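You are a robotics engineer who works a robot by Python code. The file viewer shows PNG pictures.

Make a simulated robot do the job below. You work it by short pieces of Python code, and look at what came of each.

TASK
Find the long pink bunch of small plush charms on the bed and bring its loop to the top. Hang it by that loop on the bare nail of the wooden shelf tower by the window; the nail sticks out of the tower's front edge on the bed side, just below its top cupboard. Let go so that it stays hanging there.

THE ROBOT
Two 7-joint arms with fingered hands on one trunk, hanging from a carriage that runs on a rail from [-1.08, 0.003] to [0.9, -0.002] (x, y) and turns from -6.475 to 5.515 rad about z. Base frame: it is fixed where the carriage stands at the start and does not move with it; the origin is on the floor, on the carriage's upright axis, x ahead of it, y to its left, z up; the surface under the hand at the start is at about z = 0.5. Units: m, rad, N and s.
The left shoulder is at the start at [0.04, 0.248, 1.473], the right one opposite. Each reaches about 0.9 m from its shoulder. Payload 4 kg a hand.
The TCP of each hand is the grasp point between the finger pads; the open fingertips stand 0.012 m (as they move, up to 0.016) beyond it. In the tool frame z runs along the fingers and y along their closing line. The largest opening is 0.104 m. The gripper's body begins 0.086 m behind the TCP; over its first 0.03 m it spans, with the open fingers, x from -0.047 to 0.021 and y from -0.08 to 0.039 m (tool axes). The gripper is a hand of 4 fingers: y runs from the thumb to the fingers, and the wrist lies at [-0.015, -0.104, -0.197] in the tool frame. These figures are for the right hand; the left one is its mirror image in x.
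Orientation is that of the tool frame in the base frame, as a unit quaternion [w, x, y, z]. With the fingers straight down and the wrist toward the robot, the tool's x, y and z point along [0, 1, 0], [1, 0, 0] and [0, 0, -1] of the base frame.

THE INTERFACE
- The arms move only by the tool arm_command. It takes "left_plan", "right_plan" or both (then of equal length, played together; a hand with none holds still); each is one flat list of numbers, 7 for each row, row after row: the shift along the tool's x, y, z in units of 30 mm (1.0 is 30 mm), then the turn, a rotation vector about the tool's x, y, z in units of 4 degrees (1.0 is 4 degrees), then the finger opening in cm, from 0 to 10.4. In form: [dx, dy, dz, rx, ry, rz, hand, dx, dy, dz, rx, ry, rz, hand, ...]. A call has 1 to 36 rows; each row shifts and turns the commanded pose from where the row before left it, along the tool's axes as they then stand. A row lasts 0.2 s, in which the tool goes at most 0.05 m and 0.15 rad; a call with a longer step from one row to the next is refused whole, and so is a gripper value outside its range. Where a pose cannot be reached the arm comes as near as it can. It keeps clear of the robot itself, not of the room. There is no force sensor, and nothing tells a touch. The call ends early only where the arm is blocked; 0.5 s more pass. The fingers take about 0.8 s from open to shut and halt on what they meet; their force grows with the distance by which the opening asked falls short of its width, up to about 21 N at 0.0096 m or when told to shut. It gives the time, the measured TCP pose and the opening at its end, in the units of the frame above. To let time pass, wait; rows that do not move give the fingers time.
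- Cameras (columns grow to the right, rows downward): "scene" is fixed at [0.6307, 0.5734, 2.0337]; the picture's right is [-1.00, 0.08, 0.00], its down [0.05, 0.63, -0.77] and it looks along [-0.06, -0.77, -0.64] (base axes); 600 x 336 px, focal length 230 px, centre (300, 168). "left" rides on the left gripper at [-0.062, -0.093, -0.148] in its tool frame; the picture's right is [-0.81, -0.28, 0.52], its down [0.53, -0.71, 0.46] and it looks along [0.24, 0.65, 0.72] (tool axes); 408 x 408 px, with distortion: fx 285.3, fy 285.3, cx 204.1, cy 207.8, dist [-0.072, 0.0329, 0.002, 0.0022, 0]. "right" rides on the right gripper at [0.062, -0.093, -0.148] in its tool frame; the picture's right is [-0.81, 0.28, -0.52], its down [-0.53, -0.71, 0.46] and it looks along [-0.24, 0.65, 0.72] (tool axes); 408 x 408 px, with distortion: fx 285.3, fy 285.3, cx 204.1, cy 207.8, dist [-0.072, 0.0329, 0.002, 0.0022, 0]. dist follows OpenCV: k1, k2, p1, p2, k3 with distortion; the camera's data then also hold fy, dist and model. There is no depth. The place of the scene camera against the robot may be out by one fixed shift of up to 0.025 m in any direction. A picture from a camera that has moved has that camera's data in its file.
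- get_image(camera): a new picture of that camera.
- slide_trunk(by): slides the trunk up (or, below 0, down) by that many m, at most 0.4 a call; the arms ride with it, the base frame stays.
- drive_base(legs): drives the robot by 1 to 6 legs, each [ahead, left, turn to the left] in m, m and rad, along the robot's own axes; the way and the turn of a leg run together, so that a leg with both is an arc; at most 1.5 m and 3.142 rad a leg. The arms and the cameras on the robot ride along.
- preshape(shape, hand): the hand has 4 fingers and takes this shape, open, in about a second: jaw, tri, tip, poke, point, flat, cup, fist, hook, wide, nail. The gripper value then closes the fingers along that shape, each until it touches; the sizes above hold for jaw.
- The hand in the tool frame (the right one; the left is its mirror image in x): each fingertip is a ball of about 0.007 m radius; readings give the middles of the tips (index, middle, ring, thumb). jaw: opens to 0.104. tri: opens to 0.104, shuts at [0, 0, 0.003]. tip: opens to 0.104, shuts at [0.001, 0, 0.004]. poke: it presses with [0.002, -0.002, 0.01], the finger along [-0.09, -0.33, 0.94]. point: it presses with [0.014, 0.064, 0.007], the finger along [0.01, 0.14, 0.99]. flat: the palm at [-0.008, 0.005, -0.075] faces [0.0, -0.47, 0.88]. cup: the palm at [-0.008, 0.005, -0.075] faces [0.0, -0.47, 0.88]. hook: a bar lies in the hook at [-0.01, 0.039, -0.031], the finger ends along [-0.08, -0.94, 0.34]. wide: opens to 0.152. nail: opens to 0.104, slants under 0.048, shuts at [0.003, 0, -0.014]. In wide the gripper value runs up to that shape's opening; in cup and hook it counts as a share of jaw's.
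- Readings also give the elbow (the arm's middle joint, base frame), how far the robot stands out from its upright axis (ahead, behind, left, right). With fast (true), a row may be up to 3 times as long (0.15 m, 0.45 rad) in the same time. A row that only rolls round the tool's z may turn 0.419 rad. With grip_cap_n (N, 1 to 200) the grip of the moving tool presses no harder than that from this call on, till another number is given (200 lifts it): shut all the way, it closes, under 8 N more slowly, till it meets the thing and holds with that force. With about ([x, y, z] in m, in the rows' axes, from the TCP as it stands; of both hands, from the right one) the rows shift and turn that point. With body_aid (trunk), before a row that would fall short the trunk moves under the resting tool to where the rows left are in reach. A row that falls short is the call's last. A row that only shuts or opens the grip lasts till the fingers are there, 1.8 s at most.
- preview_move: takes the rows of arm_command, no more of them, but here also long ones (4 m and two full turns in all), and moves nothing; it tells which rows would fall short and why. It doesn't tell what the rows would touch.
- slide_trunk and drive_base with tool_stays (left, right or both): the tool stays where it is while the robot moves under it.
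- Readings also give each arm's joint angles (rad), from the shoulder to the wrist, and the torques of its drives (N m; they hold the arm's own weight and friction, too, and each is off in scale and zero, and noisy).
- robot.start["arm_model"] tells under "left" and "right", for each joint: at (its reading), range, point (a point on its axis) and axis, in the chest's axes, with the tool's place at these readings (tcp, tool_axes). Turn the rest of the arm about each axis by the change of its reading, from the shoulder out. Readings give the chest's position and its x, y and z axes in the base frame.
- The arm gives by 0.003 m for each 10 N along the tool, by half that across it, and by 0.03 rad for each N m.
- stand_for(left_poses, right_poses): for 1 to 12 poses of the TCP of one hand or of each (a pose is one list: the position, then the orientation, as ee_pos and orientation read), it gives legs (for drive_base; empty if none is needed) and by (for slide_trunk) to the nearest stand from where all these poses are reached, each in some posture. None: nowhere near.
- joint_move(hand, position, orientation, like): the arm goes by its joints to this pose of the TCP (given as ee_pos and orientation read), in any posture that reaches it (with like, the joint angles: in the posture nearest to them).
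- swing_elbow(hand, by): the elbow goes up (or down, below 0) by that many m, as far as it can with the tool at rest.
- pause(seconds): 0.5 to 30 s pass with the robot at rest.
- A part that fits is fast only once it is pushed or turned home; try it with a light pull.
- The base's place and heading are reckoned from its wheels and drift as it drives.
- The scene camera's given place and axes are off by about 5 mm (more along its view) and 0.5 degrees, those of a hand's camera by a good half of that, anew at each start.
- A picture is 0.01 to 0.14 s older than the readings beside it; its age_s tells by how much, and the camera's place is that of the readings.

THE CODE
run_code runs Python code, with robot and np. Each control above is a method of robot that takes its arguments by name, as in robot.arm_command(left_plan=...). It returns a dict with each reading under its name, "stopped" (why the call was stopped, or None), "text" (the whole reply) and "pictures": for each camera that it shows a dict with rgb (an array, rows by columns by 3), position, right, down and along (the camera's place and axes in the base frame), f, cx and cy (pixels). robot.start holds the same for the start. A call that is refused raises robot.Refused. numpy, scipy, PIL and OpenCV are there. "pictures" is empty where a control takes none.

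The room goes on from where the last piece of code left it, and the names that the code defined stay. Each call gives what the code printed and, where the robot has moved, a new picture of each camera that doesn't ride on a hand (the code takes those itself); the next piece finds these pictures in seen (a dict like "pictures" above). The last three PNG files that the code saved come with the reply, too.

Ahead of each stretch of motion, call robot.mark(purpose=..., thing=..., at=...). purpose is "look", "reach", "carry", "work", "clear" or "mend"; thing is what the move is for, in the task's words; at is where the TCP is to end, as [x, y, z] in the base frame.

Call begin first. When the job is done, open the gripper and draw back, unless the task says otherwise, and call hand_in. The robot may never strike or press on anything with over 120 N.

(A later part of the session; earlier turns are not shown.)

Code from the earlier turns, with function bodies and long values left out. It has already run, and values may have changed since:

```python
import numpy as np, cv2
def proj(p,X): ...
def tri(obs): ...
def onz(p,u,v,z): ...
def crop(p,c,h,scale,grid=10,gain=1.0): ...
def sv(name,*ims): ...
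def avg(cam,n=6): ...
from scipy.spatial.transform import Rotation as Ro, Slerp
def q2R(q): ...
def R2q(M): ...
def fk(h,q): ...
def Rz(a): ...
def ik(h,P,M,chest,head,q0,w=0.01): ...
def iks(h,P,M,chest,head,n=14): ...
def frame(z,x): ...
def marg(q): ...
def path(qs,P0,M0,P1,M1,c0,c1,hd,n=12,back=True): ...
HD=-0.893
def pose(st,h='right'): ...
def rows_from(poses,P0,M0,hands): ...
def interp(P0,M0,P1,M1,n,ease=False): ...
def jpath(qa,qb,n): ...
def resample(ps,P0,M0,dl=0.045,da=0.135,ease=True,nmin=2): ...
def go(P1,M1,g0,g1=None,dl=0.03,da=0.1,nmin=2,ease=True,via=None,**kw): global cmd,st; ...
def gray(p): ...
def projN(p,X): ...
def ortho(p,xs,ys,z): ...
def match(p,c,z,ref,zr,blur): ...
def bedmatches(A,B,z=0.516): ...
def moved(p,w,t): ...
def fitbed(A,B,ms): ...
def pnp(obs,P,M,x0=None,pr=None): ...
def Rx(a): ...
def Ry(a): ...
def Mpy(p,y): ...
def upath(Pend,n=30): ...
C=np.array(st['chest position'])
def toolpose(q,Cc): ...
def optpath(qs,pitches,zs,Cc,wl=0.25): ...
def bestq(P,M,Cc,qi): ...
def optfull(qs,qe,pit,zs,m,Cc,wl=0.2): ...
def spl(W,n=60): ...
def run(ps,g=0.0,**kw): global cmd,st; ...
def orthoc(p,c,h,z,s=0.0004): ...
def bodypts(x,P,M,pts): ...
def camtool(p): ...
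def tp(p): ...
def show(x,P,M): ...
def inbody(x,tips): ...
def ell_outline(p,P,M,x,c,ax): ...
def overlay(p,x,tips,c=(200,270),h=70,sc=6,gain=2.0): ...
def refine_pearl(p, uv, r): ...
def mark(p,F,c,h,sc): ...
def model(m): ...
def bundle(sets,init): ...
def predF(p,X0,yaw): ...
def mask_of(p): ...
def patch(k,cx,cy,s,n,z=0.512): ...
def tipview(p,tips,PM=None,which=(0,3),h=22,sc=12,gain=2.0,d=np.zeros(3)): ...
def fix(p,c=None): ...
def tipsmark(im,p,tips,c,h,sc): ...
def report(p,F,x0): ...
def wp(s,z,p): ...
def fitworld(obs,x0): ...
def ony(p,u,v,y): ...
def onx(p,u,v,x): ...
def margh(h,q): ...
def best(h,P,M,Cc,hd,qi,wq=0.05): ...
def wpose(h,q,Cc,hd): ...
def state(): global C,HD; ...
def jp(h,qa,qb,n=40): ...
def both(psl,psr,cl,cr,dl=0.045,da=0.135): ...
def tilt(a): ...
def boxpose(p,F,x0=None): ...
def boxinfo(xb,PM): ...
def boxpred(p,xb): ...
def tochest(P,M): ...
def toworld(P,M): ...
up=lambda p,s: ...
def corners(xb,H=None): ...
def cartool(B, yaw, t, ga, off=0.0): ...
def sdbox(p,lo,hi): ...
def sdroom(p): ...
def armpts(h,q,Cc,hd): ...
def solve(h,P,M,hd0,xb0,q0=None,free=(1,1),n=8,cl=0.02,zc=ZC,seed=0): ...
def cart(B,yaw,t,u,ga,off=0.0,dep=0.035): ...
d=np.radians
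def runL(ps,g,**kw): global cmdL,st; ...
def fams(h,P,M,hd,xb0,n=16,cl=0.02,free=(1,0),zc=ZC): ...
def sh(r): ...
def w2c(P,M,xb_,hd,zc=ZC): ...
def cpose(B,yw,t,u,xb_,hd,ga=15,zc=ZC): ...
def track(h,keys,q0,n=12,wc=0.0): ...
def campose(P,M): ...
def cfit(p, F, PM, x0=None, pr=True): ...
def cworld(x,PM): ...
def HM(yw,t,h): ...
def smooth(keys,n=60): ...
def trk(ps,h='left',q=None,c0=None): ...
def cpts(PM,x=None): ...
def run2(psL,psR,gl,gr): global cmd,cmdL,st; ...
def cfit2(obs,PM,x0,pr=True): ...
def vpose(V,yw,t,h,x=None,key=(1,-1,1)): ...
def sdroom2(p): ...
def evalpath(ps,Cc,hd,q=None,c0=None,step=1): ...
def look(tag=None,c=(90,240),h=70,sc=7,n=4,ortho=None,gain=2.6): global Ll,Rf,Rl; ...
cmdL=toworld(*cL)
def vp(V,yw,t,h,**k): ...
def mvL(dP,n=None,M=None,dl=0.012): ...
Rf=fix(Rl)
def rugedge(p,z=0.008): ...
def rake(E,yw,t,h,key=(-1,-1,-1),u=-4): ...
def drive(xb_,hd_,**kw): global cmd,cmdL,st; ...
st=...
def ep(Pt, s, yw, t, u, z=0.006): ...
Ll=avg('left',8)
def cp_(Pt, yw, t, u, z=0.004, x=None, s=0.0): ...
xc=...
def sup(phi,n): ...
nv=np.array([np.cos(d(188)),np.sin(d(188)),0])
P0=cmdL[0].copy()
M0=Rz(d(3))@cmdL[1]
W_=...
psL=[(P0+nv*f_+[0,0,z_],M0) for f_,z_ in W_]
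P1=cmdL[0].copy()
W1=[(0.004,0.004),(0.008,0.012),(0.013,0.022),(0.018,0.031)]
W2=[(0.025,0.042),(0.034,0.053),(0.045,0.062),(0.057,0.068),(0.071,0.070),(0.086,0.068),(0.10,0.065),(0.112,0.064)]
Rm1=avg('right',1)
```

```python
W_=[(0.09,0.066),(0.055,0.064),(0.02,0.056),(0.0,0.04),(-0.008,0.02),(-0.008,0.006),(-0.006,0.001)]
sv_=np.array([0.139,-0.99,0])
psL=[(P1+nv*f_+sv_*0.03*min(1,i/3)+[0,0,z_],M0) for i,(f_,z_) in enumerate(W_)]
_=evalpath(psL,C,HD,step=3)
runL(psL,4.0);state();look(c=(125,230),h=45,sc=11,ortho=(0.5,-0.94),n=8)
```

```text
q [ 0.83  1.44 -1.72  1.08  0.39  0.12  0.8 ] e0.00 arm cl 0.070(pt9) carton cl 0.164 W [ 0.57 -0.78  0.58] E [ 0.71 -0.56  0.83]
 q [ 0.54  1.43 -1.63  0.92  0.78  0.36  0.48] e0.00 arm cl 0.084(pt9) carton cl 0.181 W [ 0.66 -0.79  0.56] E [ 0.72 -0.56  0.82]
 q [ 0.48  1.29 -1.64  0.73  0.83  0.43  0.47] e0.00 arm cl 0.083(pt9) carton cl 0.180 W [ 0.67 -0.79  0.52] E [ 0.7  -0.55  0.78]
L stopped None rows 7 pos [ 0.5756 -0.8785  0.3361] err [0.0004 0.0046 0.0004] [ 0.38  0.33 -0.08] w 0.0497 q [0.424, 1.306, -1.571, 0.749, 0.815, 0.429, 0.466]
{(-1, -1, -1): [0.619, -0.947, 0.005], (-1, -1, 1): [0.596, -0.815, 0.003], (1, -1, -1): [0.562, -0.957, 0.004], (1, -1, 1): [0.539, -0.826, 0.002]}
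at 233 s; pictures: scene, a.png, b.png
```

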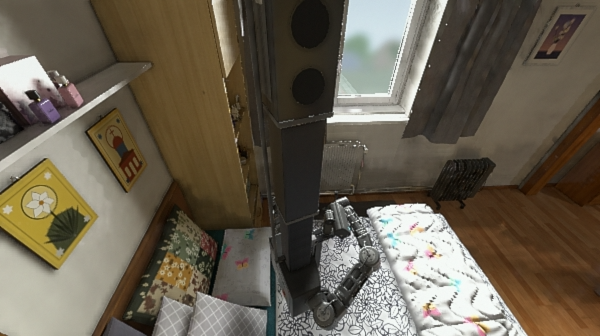

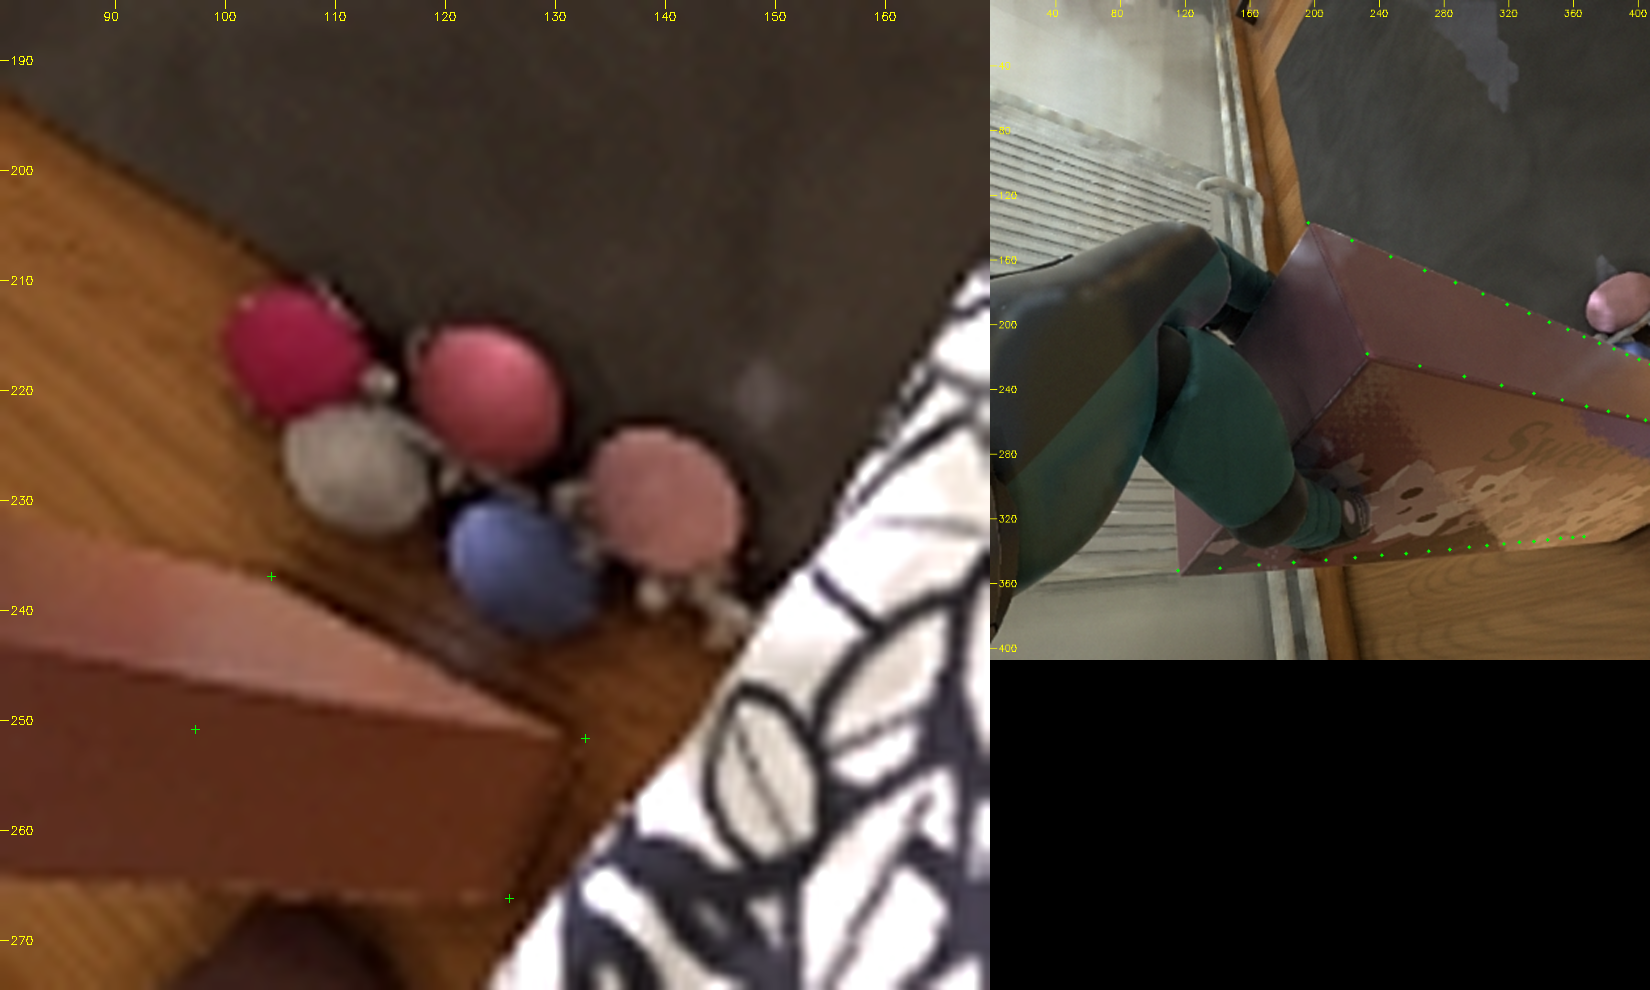

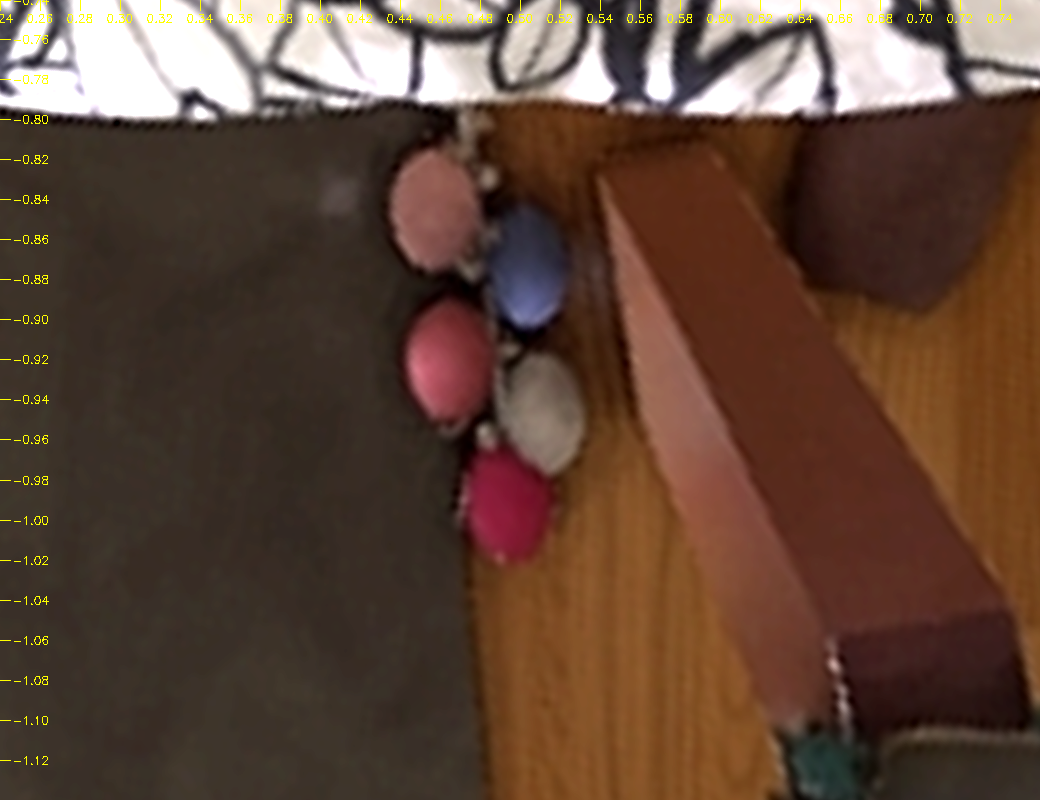

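```python
P2=cmdL[0].copy();M2=Rz(d(-4))@M0;nv=np.array([np.cos(d(184)),np.sin(d(184)),0]);sv_=np.array([0.07,-0.997,0])
W_=[(0.008,0),(0.018,0),(0.027,0),(0.034,0.0),(0.039,0.005),(0.045,0.013),(0.053,0.020),(0.063,0.026),(0.074,0.031),(0.086,0.035),(0.098,0.037)]
psL=[(P2+nv*f_+sv_*0.012*min(1,(i+1)/2)+[0,0,z_],M2 if i else Rz(d(-2))@M0) for i,(f_,z_) in enumerate(W_)]
_=evalpath(psL,C,HD,step=4)
robot.mark(purpose="mend",thing="lift the fallen bunch of plush charms over the rug's edge",at=[float(v) for v in psL[-1][0]])
runL(psL,4.0);state();look(c=(130,215),h=50,sc=10,ortho=(0.45,-0.94),n=3)
```

```text
q [ 0.48  1.25 -1.63  0.63  0.71  0.48  0.56] e0.00 arm cl 0.092(pt9) carton cl 0.187 W [ 0.66 -0.8   0.52] E [ 0.69 -0.55  0.76]
 q [ 0.58  1.18 -1.7   0.53  0.6   0.51  0.68] e0.00 arm cl 0.095(pt4) carton cl 0.196 W [ 0.63 -0.81  0.52] E [ 0.67 -0.55  0.75]
 q [ 0.73  1.25 -1.76  0.67  0.48  0.41  0.76] e0.00 arm cl 0.106(pt9) carton cl 0.198 W [ 0.6  -0.82  0.55] E [ 0.67 -0.56  0.78]
L stopped None rows 11 pos [ 0.4811 -0.8991  0.3725] err [ 0.0028  0.0028 -0.0002] [ 0.68 -0.78 -0.16] w 0.0496 q [0.798, 1.239, -1.791, 0.677, 0.347, 0.386, 0.874]
{(-1, -1, -1): [0.526, -0.969, 0.042], (-1, -1, 1): [0.512, -0.836, 0.04], (1, -1, -1): [0.468, -0.975, 0.04], (1, -1, 1): [0.454, -0.842, 0.038]}
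at 236 s; pictures: scene, a.png, b.png
```

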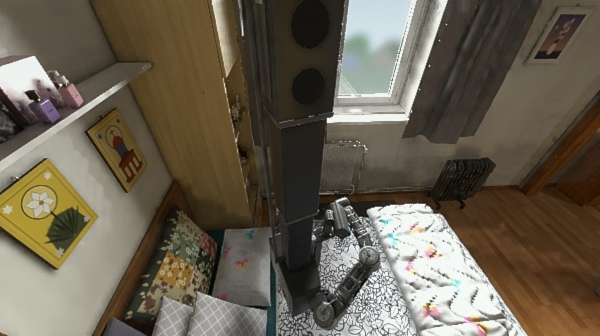

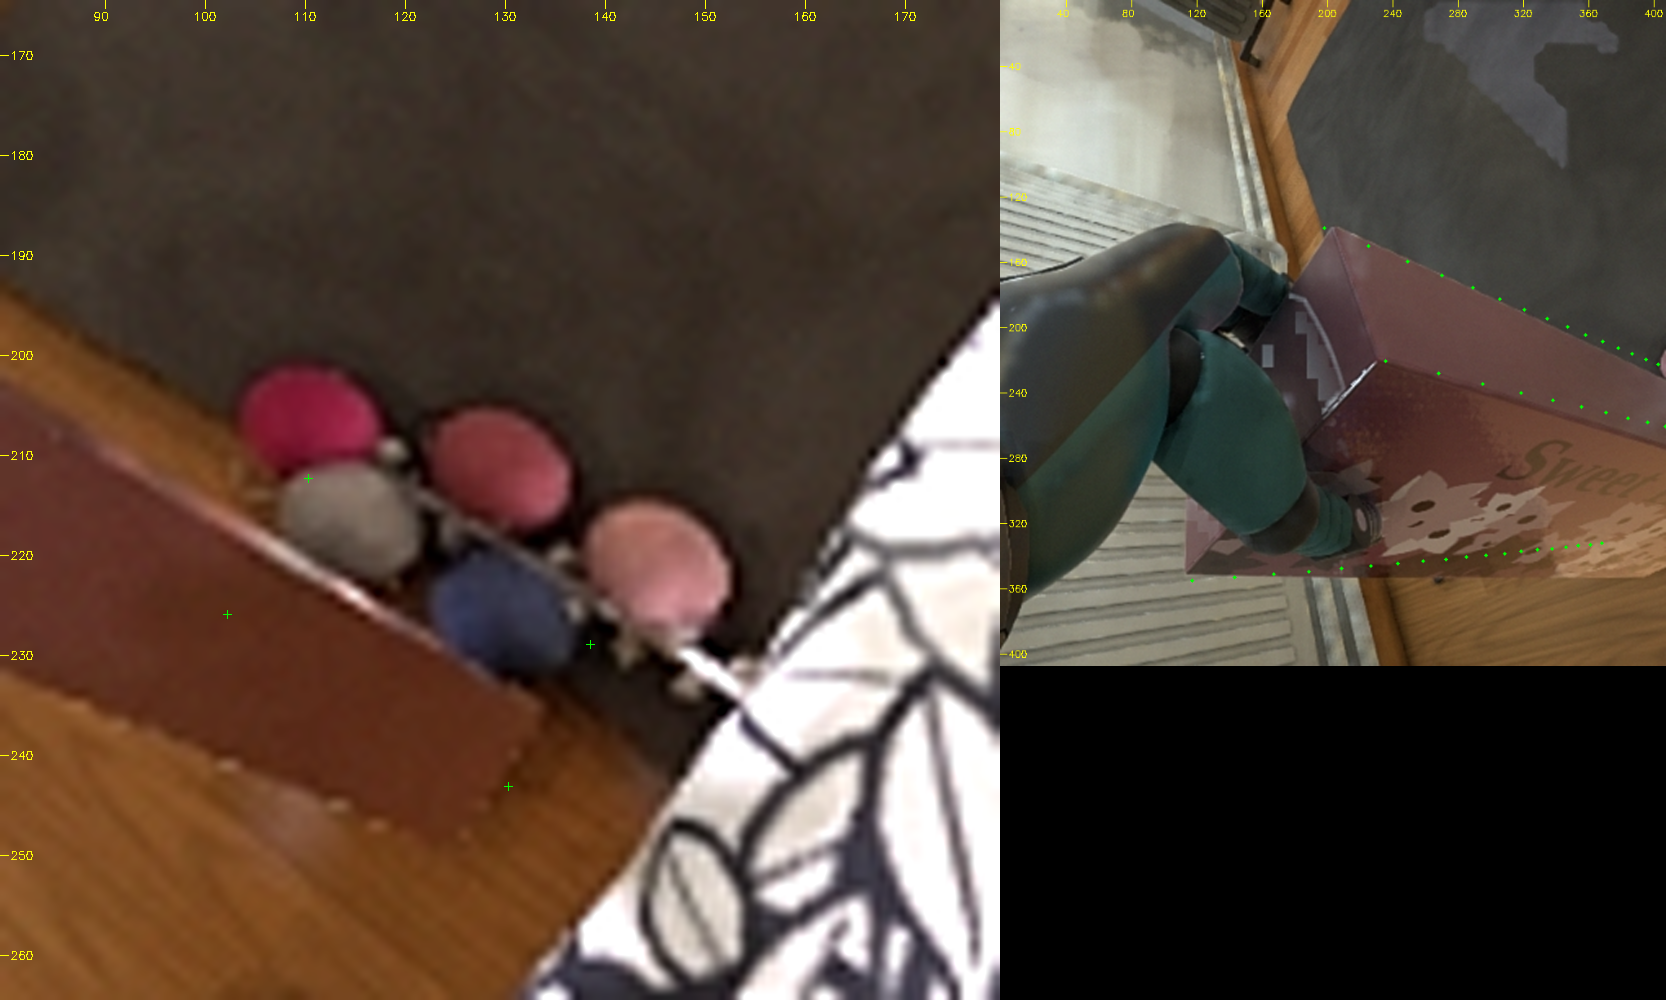

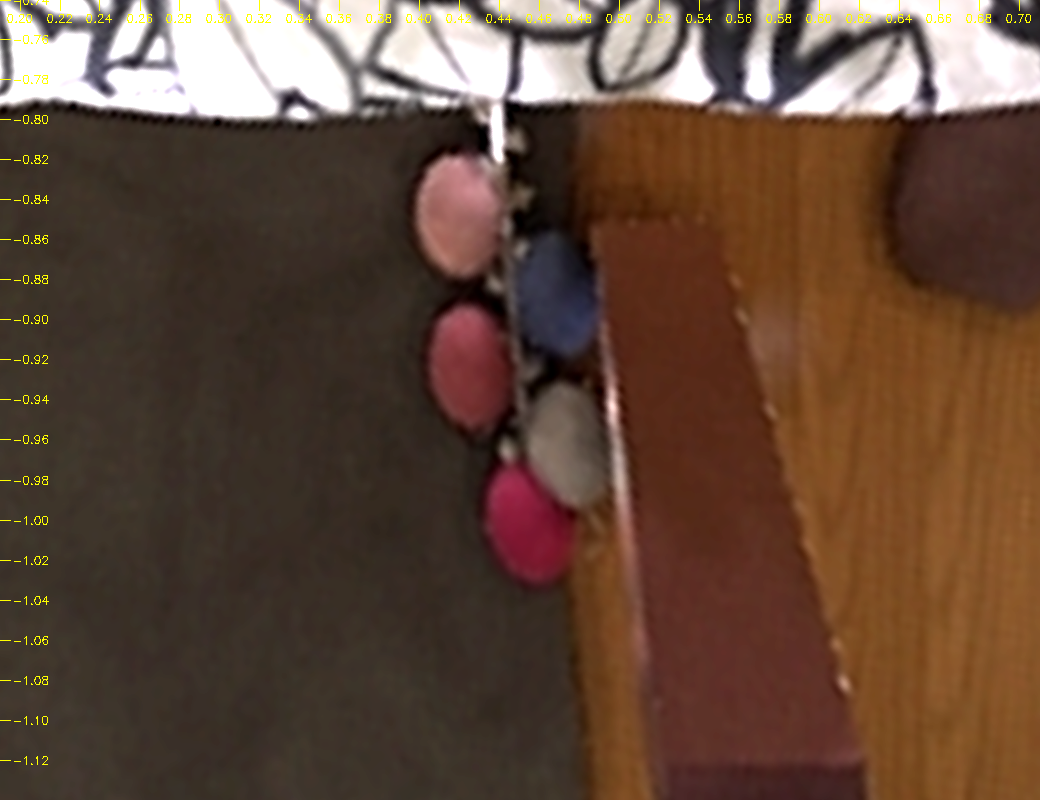

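```python
W_=[(0.098,0.030),(0.101,0.023),(0.107,0.019),(0.115,0.018),(0.124,0.017)]
psL=[(P2+nv*f_+sv_*0.012+[0,0,z_],M2) for i,(f_,z_) in enumerate(W_)]
runL(psL,4.0);state();look(c=(135,205),h=50,sc=10,ortho=(0.42,-0.94),n=4)
```

```text
L stopped None rows 5 pos [ 0.4557 -0.901   0.3521] err [ 0.0033  0.0027 -0.0006] [ 0.68 -0.99 -0.35] w 0.0498 q [0.812, 1.072, -1.904, 0.45, 0.408, 0.452, 0.927]
{(-1, -1, -1): [0.502, -0.971, 0.021], (-1, -1, 1): [0.488, -0.838, 0.02], (1, -1, -1): [0.444, -0.977, 0.02], (1, -1, 1): [0.43, -0.844, 0.018]}
at 237 s; pictures: scene, a.png, b.png
```

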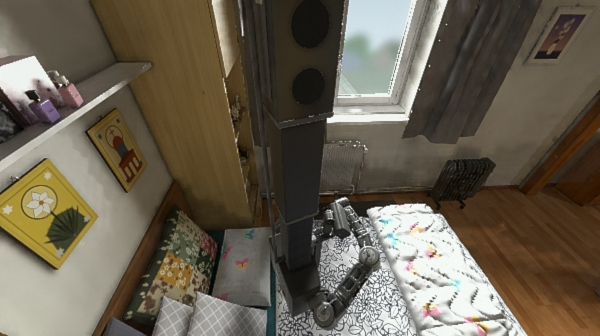

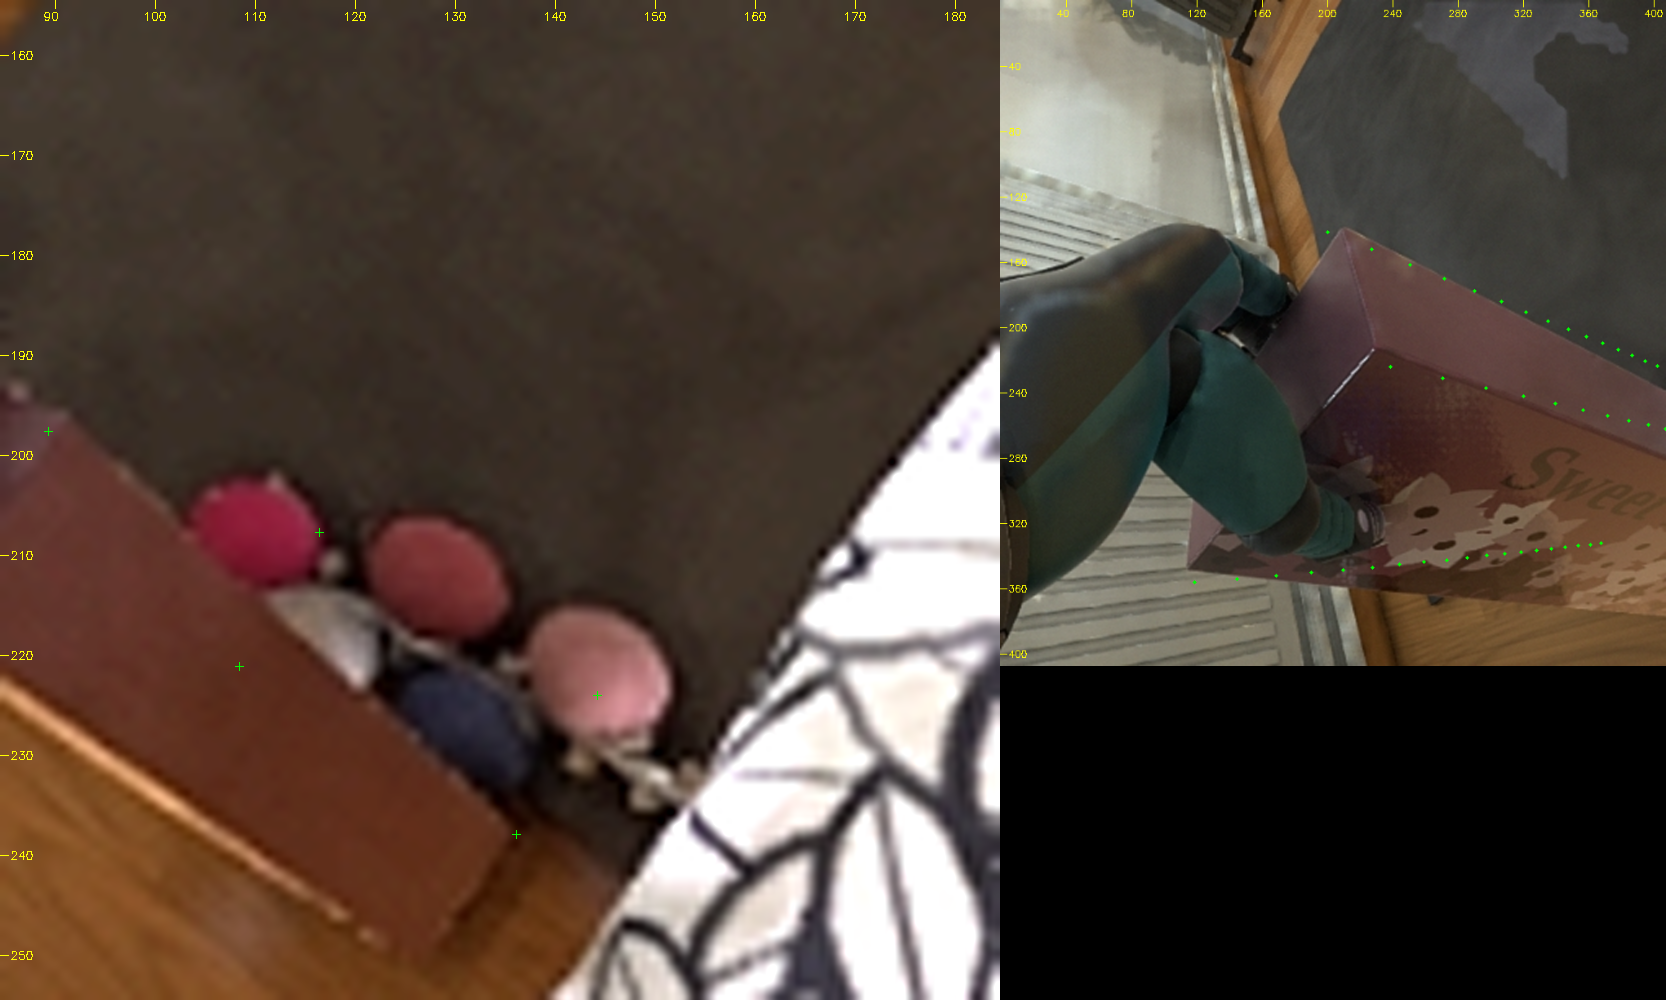

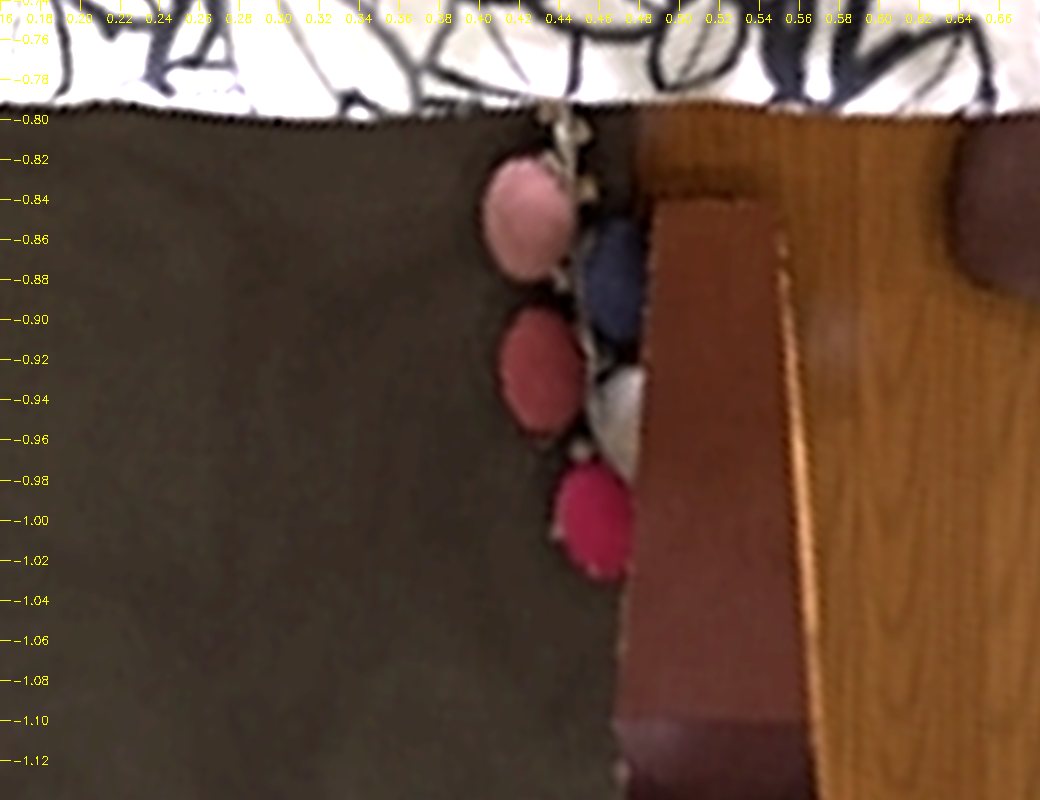

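```python
xc=cfit2([(Ll,{(1,1,1):(210,139),(-1,1,1):(229,213),(-1,1,-1):(115,347.5)},0.6),(Rf,{(1,-1,1):(136.3,238.3),(-1,-1,1):(126.5,250.7)},1)],pose(st,'left'),xc)
K,Mc=cworld(xc,pose(st,'left'));print({k:v.round(3).tolist() for k,v in K.items() if k[1]==-1})
bias=np.array([0.002,0.003,0.0]);xq=xc.copy();xq[3]-=d(1.2)
ks=[cmdL,(cmdL[0]-nv*0.025+[0,0,0.002],cmdL[1]),cp_((0.515,-0.835),184,0,1,0.006,xq)]
psL=resample(smooth(ks),*cmdL,0.016,0.05)
_=evalpath(psL,C,HD,step=3)
robot.mark(purpose="mend",thing="re-seat the carton in the grip",at=[float(v) for v in ks[-1][0]])
runL(psL,4.0);state();xc=xq;look(c=(130,215),h=55,sc=9,ortho=(0.45,-0.94),n=4)
```

```text
depth 0.0354 off -0.0023 ga 24.6 rx 10.4 rz 0.3 y 0.0000 res [-0.2  0.6  0.4 -0.1 -0.7 -0.4  0.1 -0.3  0.7  0.8]
{(-1, -1, -1): [0.557, -0.965, 0.032], (-1, -1, 1): [0.545, -0.832, 0.03], (1, -1, -1): [0.5, -0.97, 0.02], (1, -1, 1): [0.488, -0.838, 0.018]}
 q [ 0.78  1.07 -1.87  0.43  0.44  0.46  0.89] e0.00 arm cl 0.100(pt4) carton cl 0.201 W [ 0.55 -0.82  0.54] E [ 0.62 -0.54  0.75]
 q [ 0.69  1.16 -1.76  0.54  0.55  0.48  0.73] e0.00 arm cl 0.103(pt4) carton cl 0.198 W [ 0.6  -0.82  0.53] E [ 0.66 -0.55  0.76]
 q [ 0.49  1.15 -1.64  0.44  0.74  0.66  0.59] e0.00 arm cl 0.085(pt4) carton cl 0.194 W [ 0.65 -0.81  0.52] E [ 0.67 -0.54  0.74]
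L stopped None rows 9 pos [ 0.5471 -0.8905  0.3398] err [ 0.0009  0.0038 -0.0013] [ 0.57  0.22 -0.36] w 0.0504 q [0.431, 1.089, -1.634, 0.319, 0.789, 0.771, 0.6]
{(-1, -1, -1): [0.58, -0.96, 0.006], (-1, -1, 1): [0.571, -0.827, 0.005], (1, -1, -1): [0.521, -0.964, 0.006], (1, -1, 1): [0.513, -0.831, 0.005]}
at 240 s; pictures: scene, a.png, b.png
```

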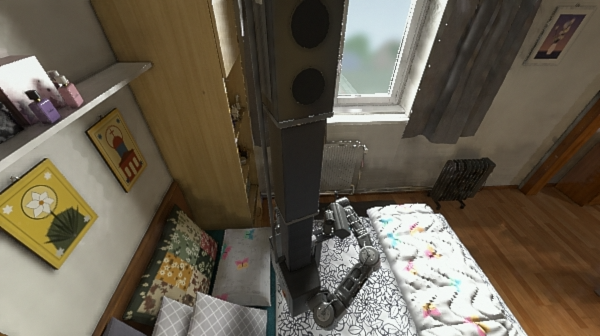

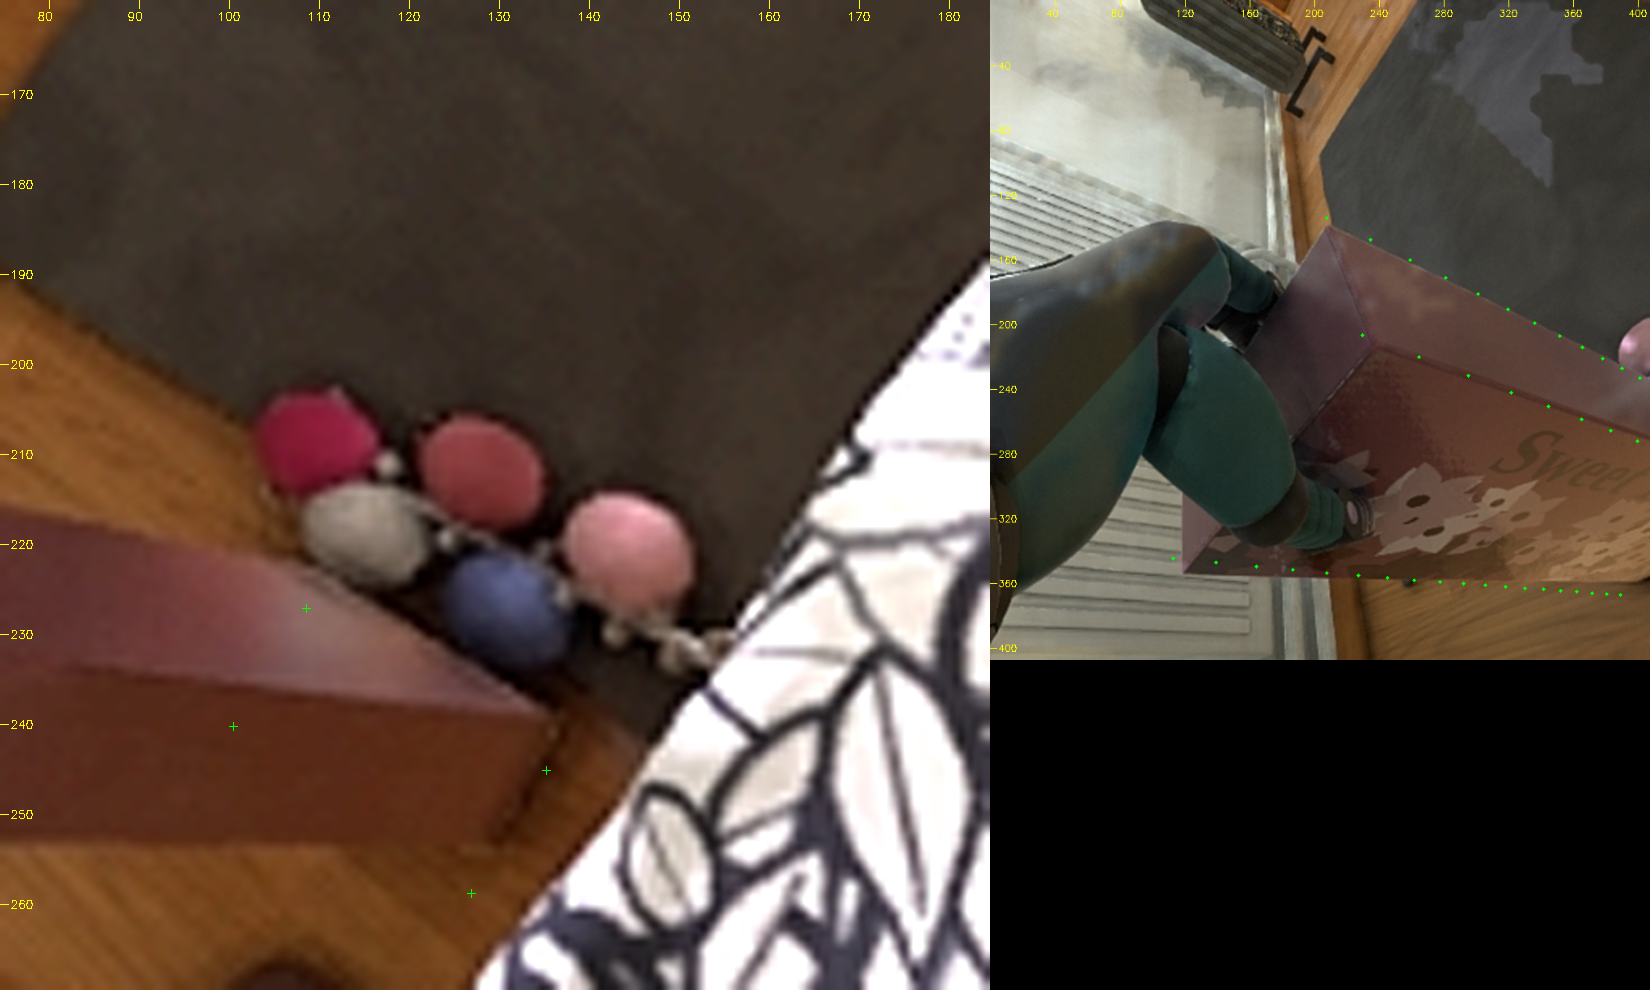

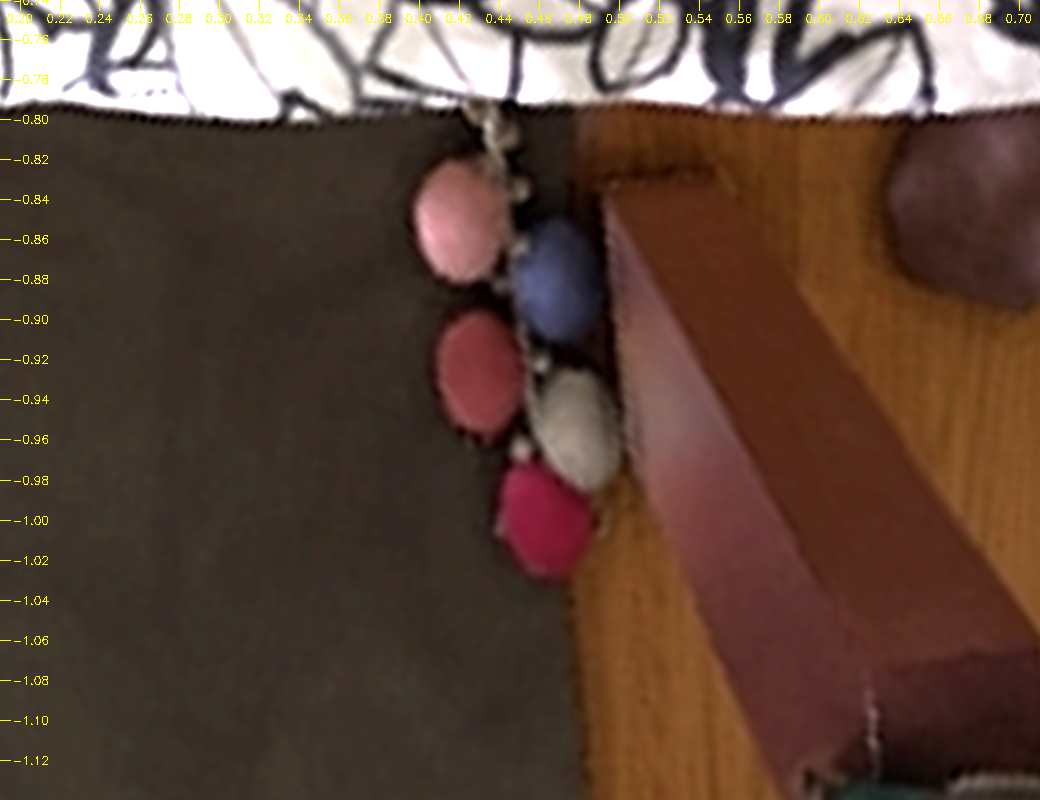

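```python
xc=cfit2([(Ll,{(1,1,1):(209.5,139),(-1,1,1):(237,213.5),(-1,1,-1):(119,354),(-1,-1,-1):(403,359)},0.6),(Rf,{(1,-1,1):(135.5,239),(-1,-1,1):(127.5,253.7),(1,-1,-1):(108.5,222.5)},1)],pose(st,'left'),xc)
K,Mc=cworld(xc,pose(st,'left'));print({k:v.round(3).tolist() for k,v in K.items() if k[1]==-1})
bc=np.mean([v for k,v in K.items() if k[1]==-1],0);yw=np.degrees(np.arctan2(Mc[1,1],Mc[0,1]))%360;lo=min(v[2] for v in K.values());print(bc,yw,Mc[:,2],lo)
bias=pose(st,'left')[0]-cmdL[0]
xn=np.array([0.039,-0.006,d(25),d(-4),0,0]);Mn=HM(yw,0,0)@Rx(-xn[3])@Ry(xn[2])
Kn,_=cworld(xn,(np.zeros(3),Mn));Pn=np.r_[bc[:2]+[0.003,0],0]-np.mean([v for k,v in Kn.items() if k[1]==-1],0)-np.array([0.002,0.003,0])
print(cmdL[0],Pn,np.degrees(Ro.from_matrix(Mn@cmdL[1].T).as_rotvec()))
Mu=HM(yw,0,0)@Rz(-xc[4])@Rx(-xc[3])@Ry(xc[2]);Ku,_=cworld(xc,(np.zeros(3),Mu));Pu=np.r_[bc[:2]+[0.003,0],0.0]-np.mean([v for k,v in Ku.items() if k[1]==-1],0)-bias
psL=interp(*cmdL,Pu,Mu,2)+[(Pu,Mu)]+interp(Pu,Mu,Pn,Mn,3)+[(Pn,Mn)]*2
_=evalpath(psL,C,HD,step=3)
```

```text
depth 0.0320 off -0.0045 ga 24.3 rx 6.7 rz -1.8 y 0.0011 res [-0.8  1.1  0.7 -0.6 -0.3 -0.1 -2.4  0.6  1.2  1.6  1.7  0.8  0.9  1.5]
{(-1, -1, -1): [0.569, -0.963, 0.002], (-1, -1, 1): [0.555, -0.831, 0.001], (1, -1, -1): [0.511, -0.969, 0.005], (1, -1, 1): [0.497, -0.837, 0.004]}
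[ 0.5328 -0.9     0.0028] 185.8154088870765 [-0.047  -0.0152 -0.9988] 0.000740624937514589
[ 0.5462 -0.8943  0.3411] [ 0.5331 -0.8971  0.3304] [  1.7749 -13.1434   1.6125]
 q [ 0.47  1.03 -1.68  0.21  0.74  0.78  0.68] e0.12 arm cl 0.069(pt4) carton cl 0.197 W [ 0.66 -0.82  0.51] E [ 0.66 -0.52  0.71]
 q [ 0.54  1.04 -1.76  0.24  0.64  0.7   0.76] e0.05 arm cl 0.077(pt4) carton cl 0.198 W [ 0.64 -0.82  0.52] E [ 0.65 -0.53  0.71]
 q [ 0.66  1.11 -1.86  0.43  0.52  0.52  0.82] e0.00 arm cl 0.091(pt4) carton cl 0.194 W [ 0.62 -0.82  0.52] E [ 0.65 -0.54  0.74]
at 240 s; pictures: none, as the robot has not moved
```

```python
robot.mark(purpose="mend",thing="re-seat the carton in the grip",at=[float(v) for v in Pn])
runL(psL,[4.0,4.0,7.0,7.0,7.0,7.0,7.0,2.5]);state();xc=xn.copy();GL=2.5
look(c=(130,215),h=55,sc=9,ortho=(0.45,-0.94),n=4);print(st['left_fingertips'])
```

```text
L stopped None rows 8 pos [ 0.5386 -0.8925  0.3388] err [0.0055 0.0046 0.0084] [-0.56 11.89 -1.97] w 0.0499 q [0.456, 0.962, -1.735, 0.084, 0.754, 0.833, 0.742]
{(-1, -1, -1): [0.504, -0.965, 0.009], (-1, -1, 1): [0.495, -0.832, 0.01], (1, -1, -1): [0.447, -0.969, 0.021], (1, -1, 1): [0.438, -0.836, 0.022]}
[[-0.0064, 0.0319, 0.0032], [0.0111, 0.0345, 0.0044], [0.0281, 0.035, 0.0005], [0.0021, -0.037, 0.0032]]
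at 241 s; pictures: scene, a.png, b.png
```

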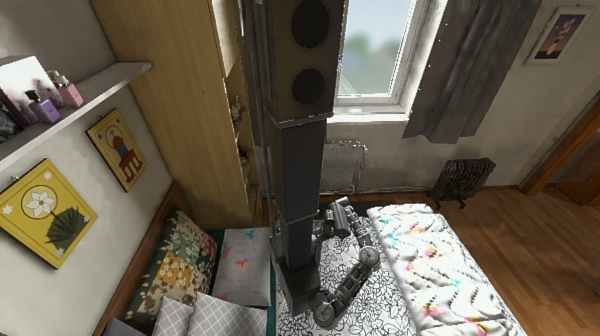

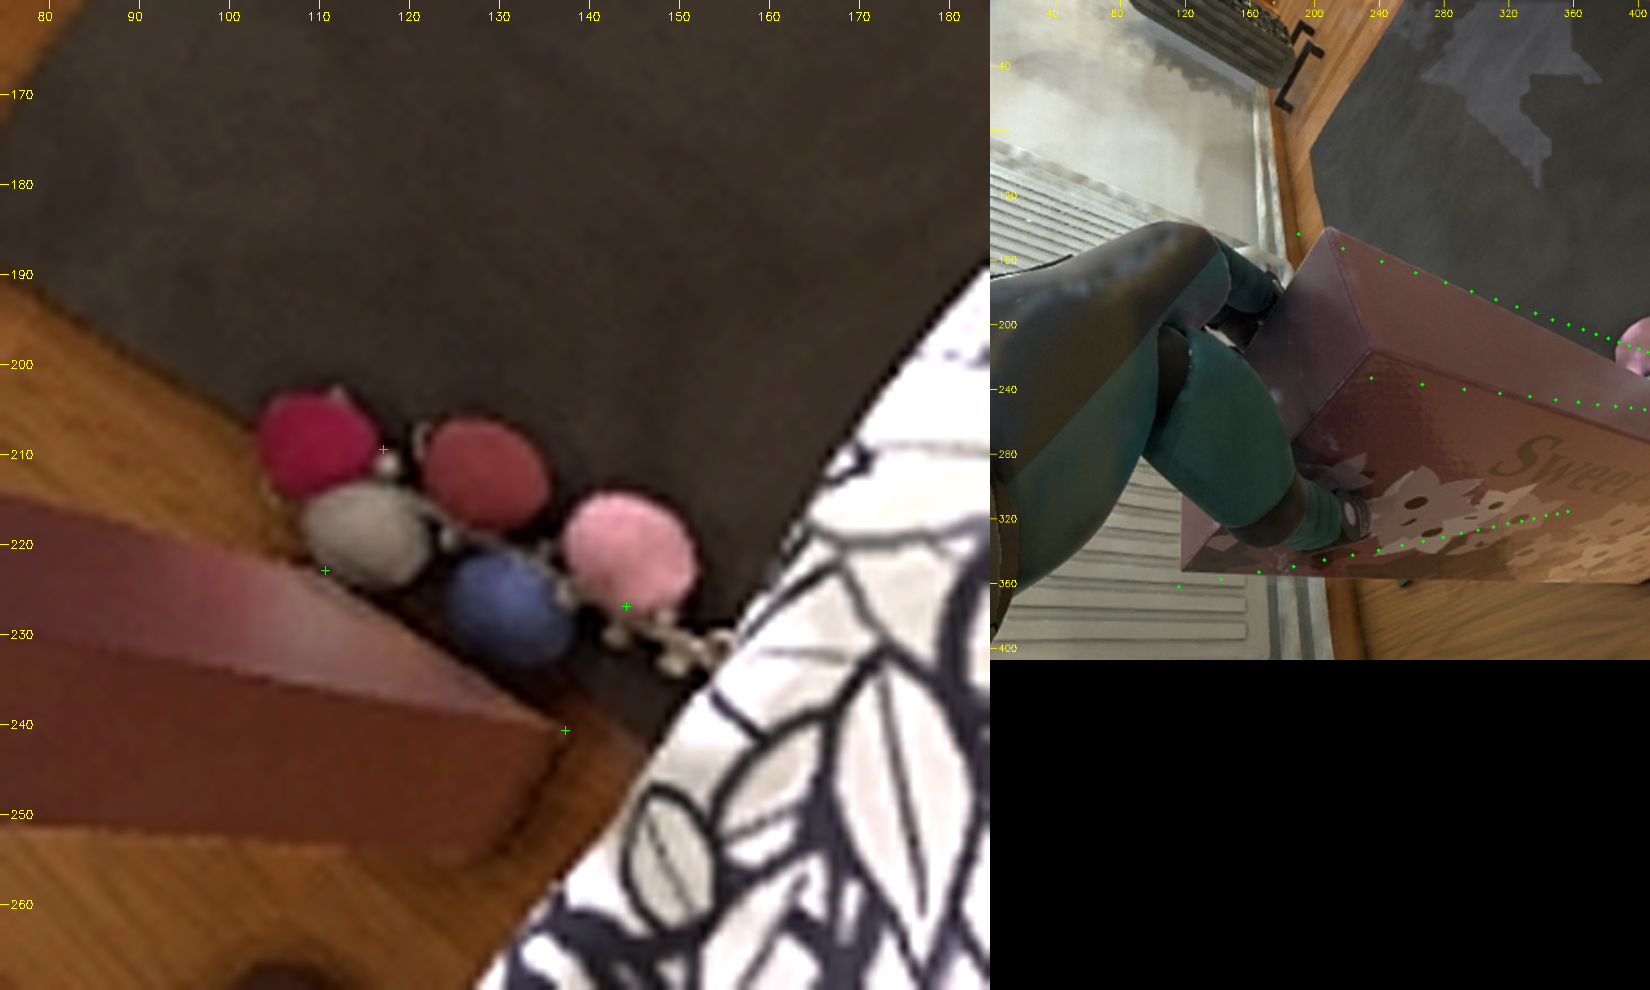

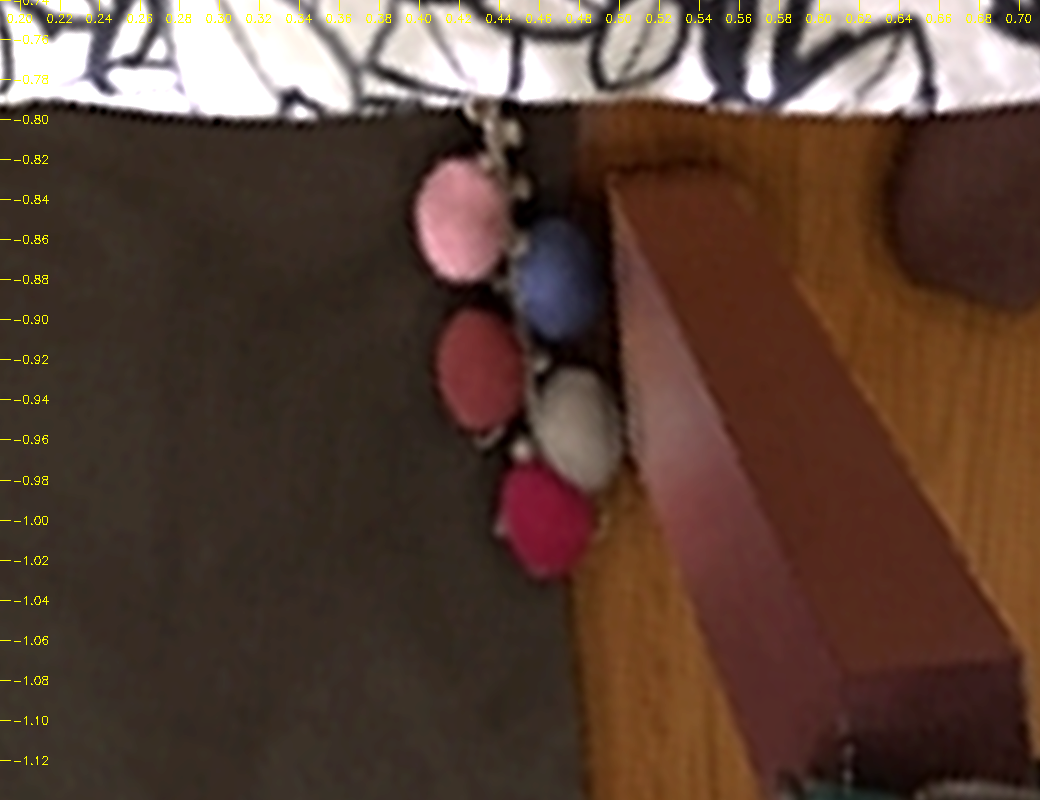

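```python
print(st['text'][:900])
xc=cfit2([(Ll,{(1,1,1):(209.5,139.5),(-1,1,1):(235.5,215.5),(-1,1,-1):(118.5,352.5),(-1,-1,-1):(404,360)},0.6),(Rf,{(1,-1,1):(136,240.5),(-1,-1,1):(127.5,254.3),(1,-1,-1):(109,222.8)},1)],pose(st,'left'),np.array([0.033,-0.004,d(24),d(7),0,0]))
K,Mc=cworld(xc,pose(st,'left'));print({k:v.round(3).tolist() for k,v in K.items() if k[1]==-1},Mc[:,2])
```

```text
time: 241.1
left_ee_pos: [0.5386, -0.8925, 0.3388]
left_orientation: [0.194, 0.722, -0.655, 0.109]
left_width: 0.0499
left_shape: jaw
left_fingertips: [[-0.0064, 0.0319, 0.0032], [0.0111, 0.0345, 0.0044], [0.0281, 0.035, 0.0005], [0.0021, -0.037, 0.0032]]
left_joint angles: [0.456, 0.962, -1.735, 0.084, 0.754, 0.833, 0.742]
left_joint torques: [7.55, 21.21, 2.04, -7.6, 1.27, 0.32, 0.13]
left_elbow: [0.6467, -0.513, 0.6912]
left hand out of reach, approached as far as the arm can: row 2 (row 2: the arm is stretched; short by 0.006 m and 0.017 rad)
right_ee_pos: [0.3446, -0.4446, 0.8099]
right_orientation: [-0.053, 0.716, -0.576, 0.39]
right_width: 0.091
right_shape: jaw
right_fingertips: [[0.0066, 0.0527, 0.0044], [-0.011, 0.0526, 0.004], [-0.0285, 0.0534, 0.0003], [0.0007, -0.0529, 0.0031]]
right_joint angles: [1.909, -0.229, -1.597, 1.264, -1.346, 1.065, -1.318]
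right_joint torques: [15
depth 0.0324 off -0.0038 ga 24.5 rx 7.0 rz -1.1 y 0.0005 res [-0.7  1.1  0.6 -0.6 -0.4 -0.  -2.6  0.8  1.3  1.2  1.9  1.2  1.4  1.8]
{(-1, -1, -1): [0.569, -0.961, 0.001], (-1, -1, 1): [0.557, -0.828, 0.001], (1, -1, -1): [0.511, -0.966, 0.002], (1, -1, 1): [0.499, -0.833, 0.002]} [-0.0156 -0.0022 -0.9999]
at 241 s; pictures: none, as the robot has not moved
```

```python
Pm,Mm=pose(st,'left');cmdL=(Pm-[0.001,0.003,0],Mm)
psL=[cmdL]+interp(*cmdL,Pn,Mn,4)+[(Pn,Mn)]*2
pv=robot.preview_move(left_plan=rows_from(psL,*cmdL,4.0))['text'][:200];print(pv)
if pv.startswith('every'):
    runL(psL,[7.0]*6+[2.5]);state();xc=xn.copy()
    look(c=(130,215),h=55,sc=9,ortho=(0.45,-0.94),n=4);print(st['left_fingertips'])
```

```text
every row is in reach
left fingertips at the last pose, as now bent (base frame): [[0.503, -0.894, 0.323], [0.502, -0.909, 0.33], [0.502, -0.924, 0.34], [0.572, -0.893, 0.332]]
L stopped None rows 7 pos [ 0.5349 -0.8953  0.3315] err [0.0018 0.0018 0.0011] [0.07 0.48 0.04] w 0.0517 q [0.642, 1.161, -1.799, 0.511, 0.499, 0.487, 0.792]
{(-1, -1, -1): [0.569, -0.964, 0.001], (-1, -1, 1): [0.555, -0.832, 0.001], (1, -1, -1): [0.511, -0.97, 0.001], (1, -1, 1): [0.497, -0.838, 0.001]}
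[[-0.006, 0.0324, 0.0038], [0.0113, 0.0335, 0.0042], [0.0267, 0.033, 0.0003], [-0.0008, -0.036, 0.0036]]
at 245 s; pictures: scene, a.png, b.png
```

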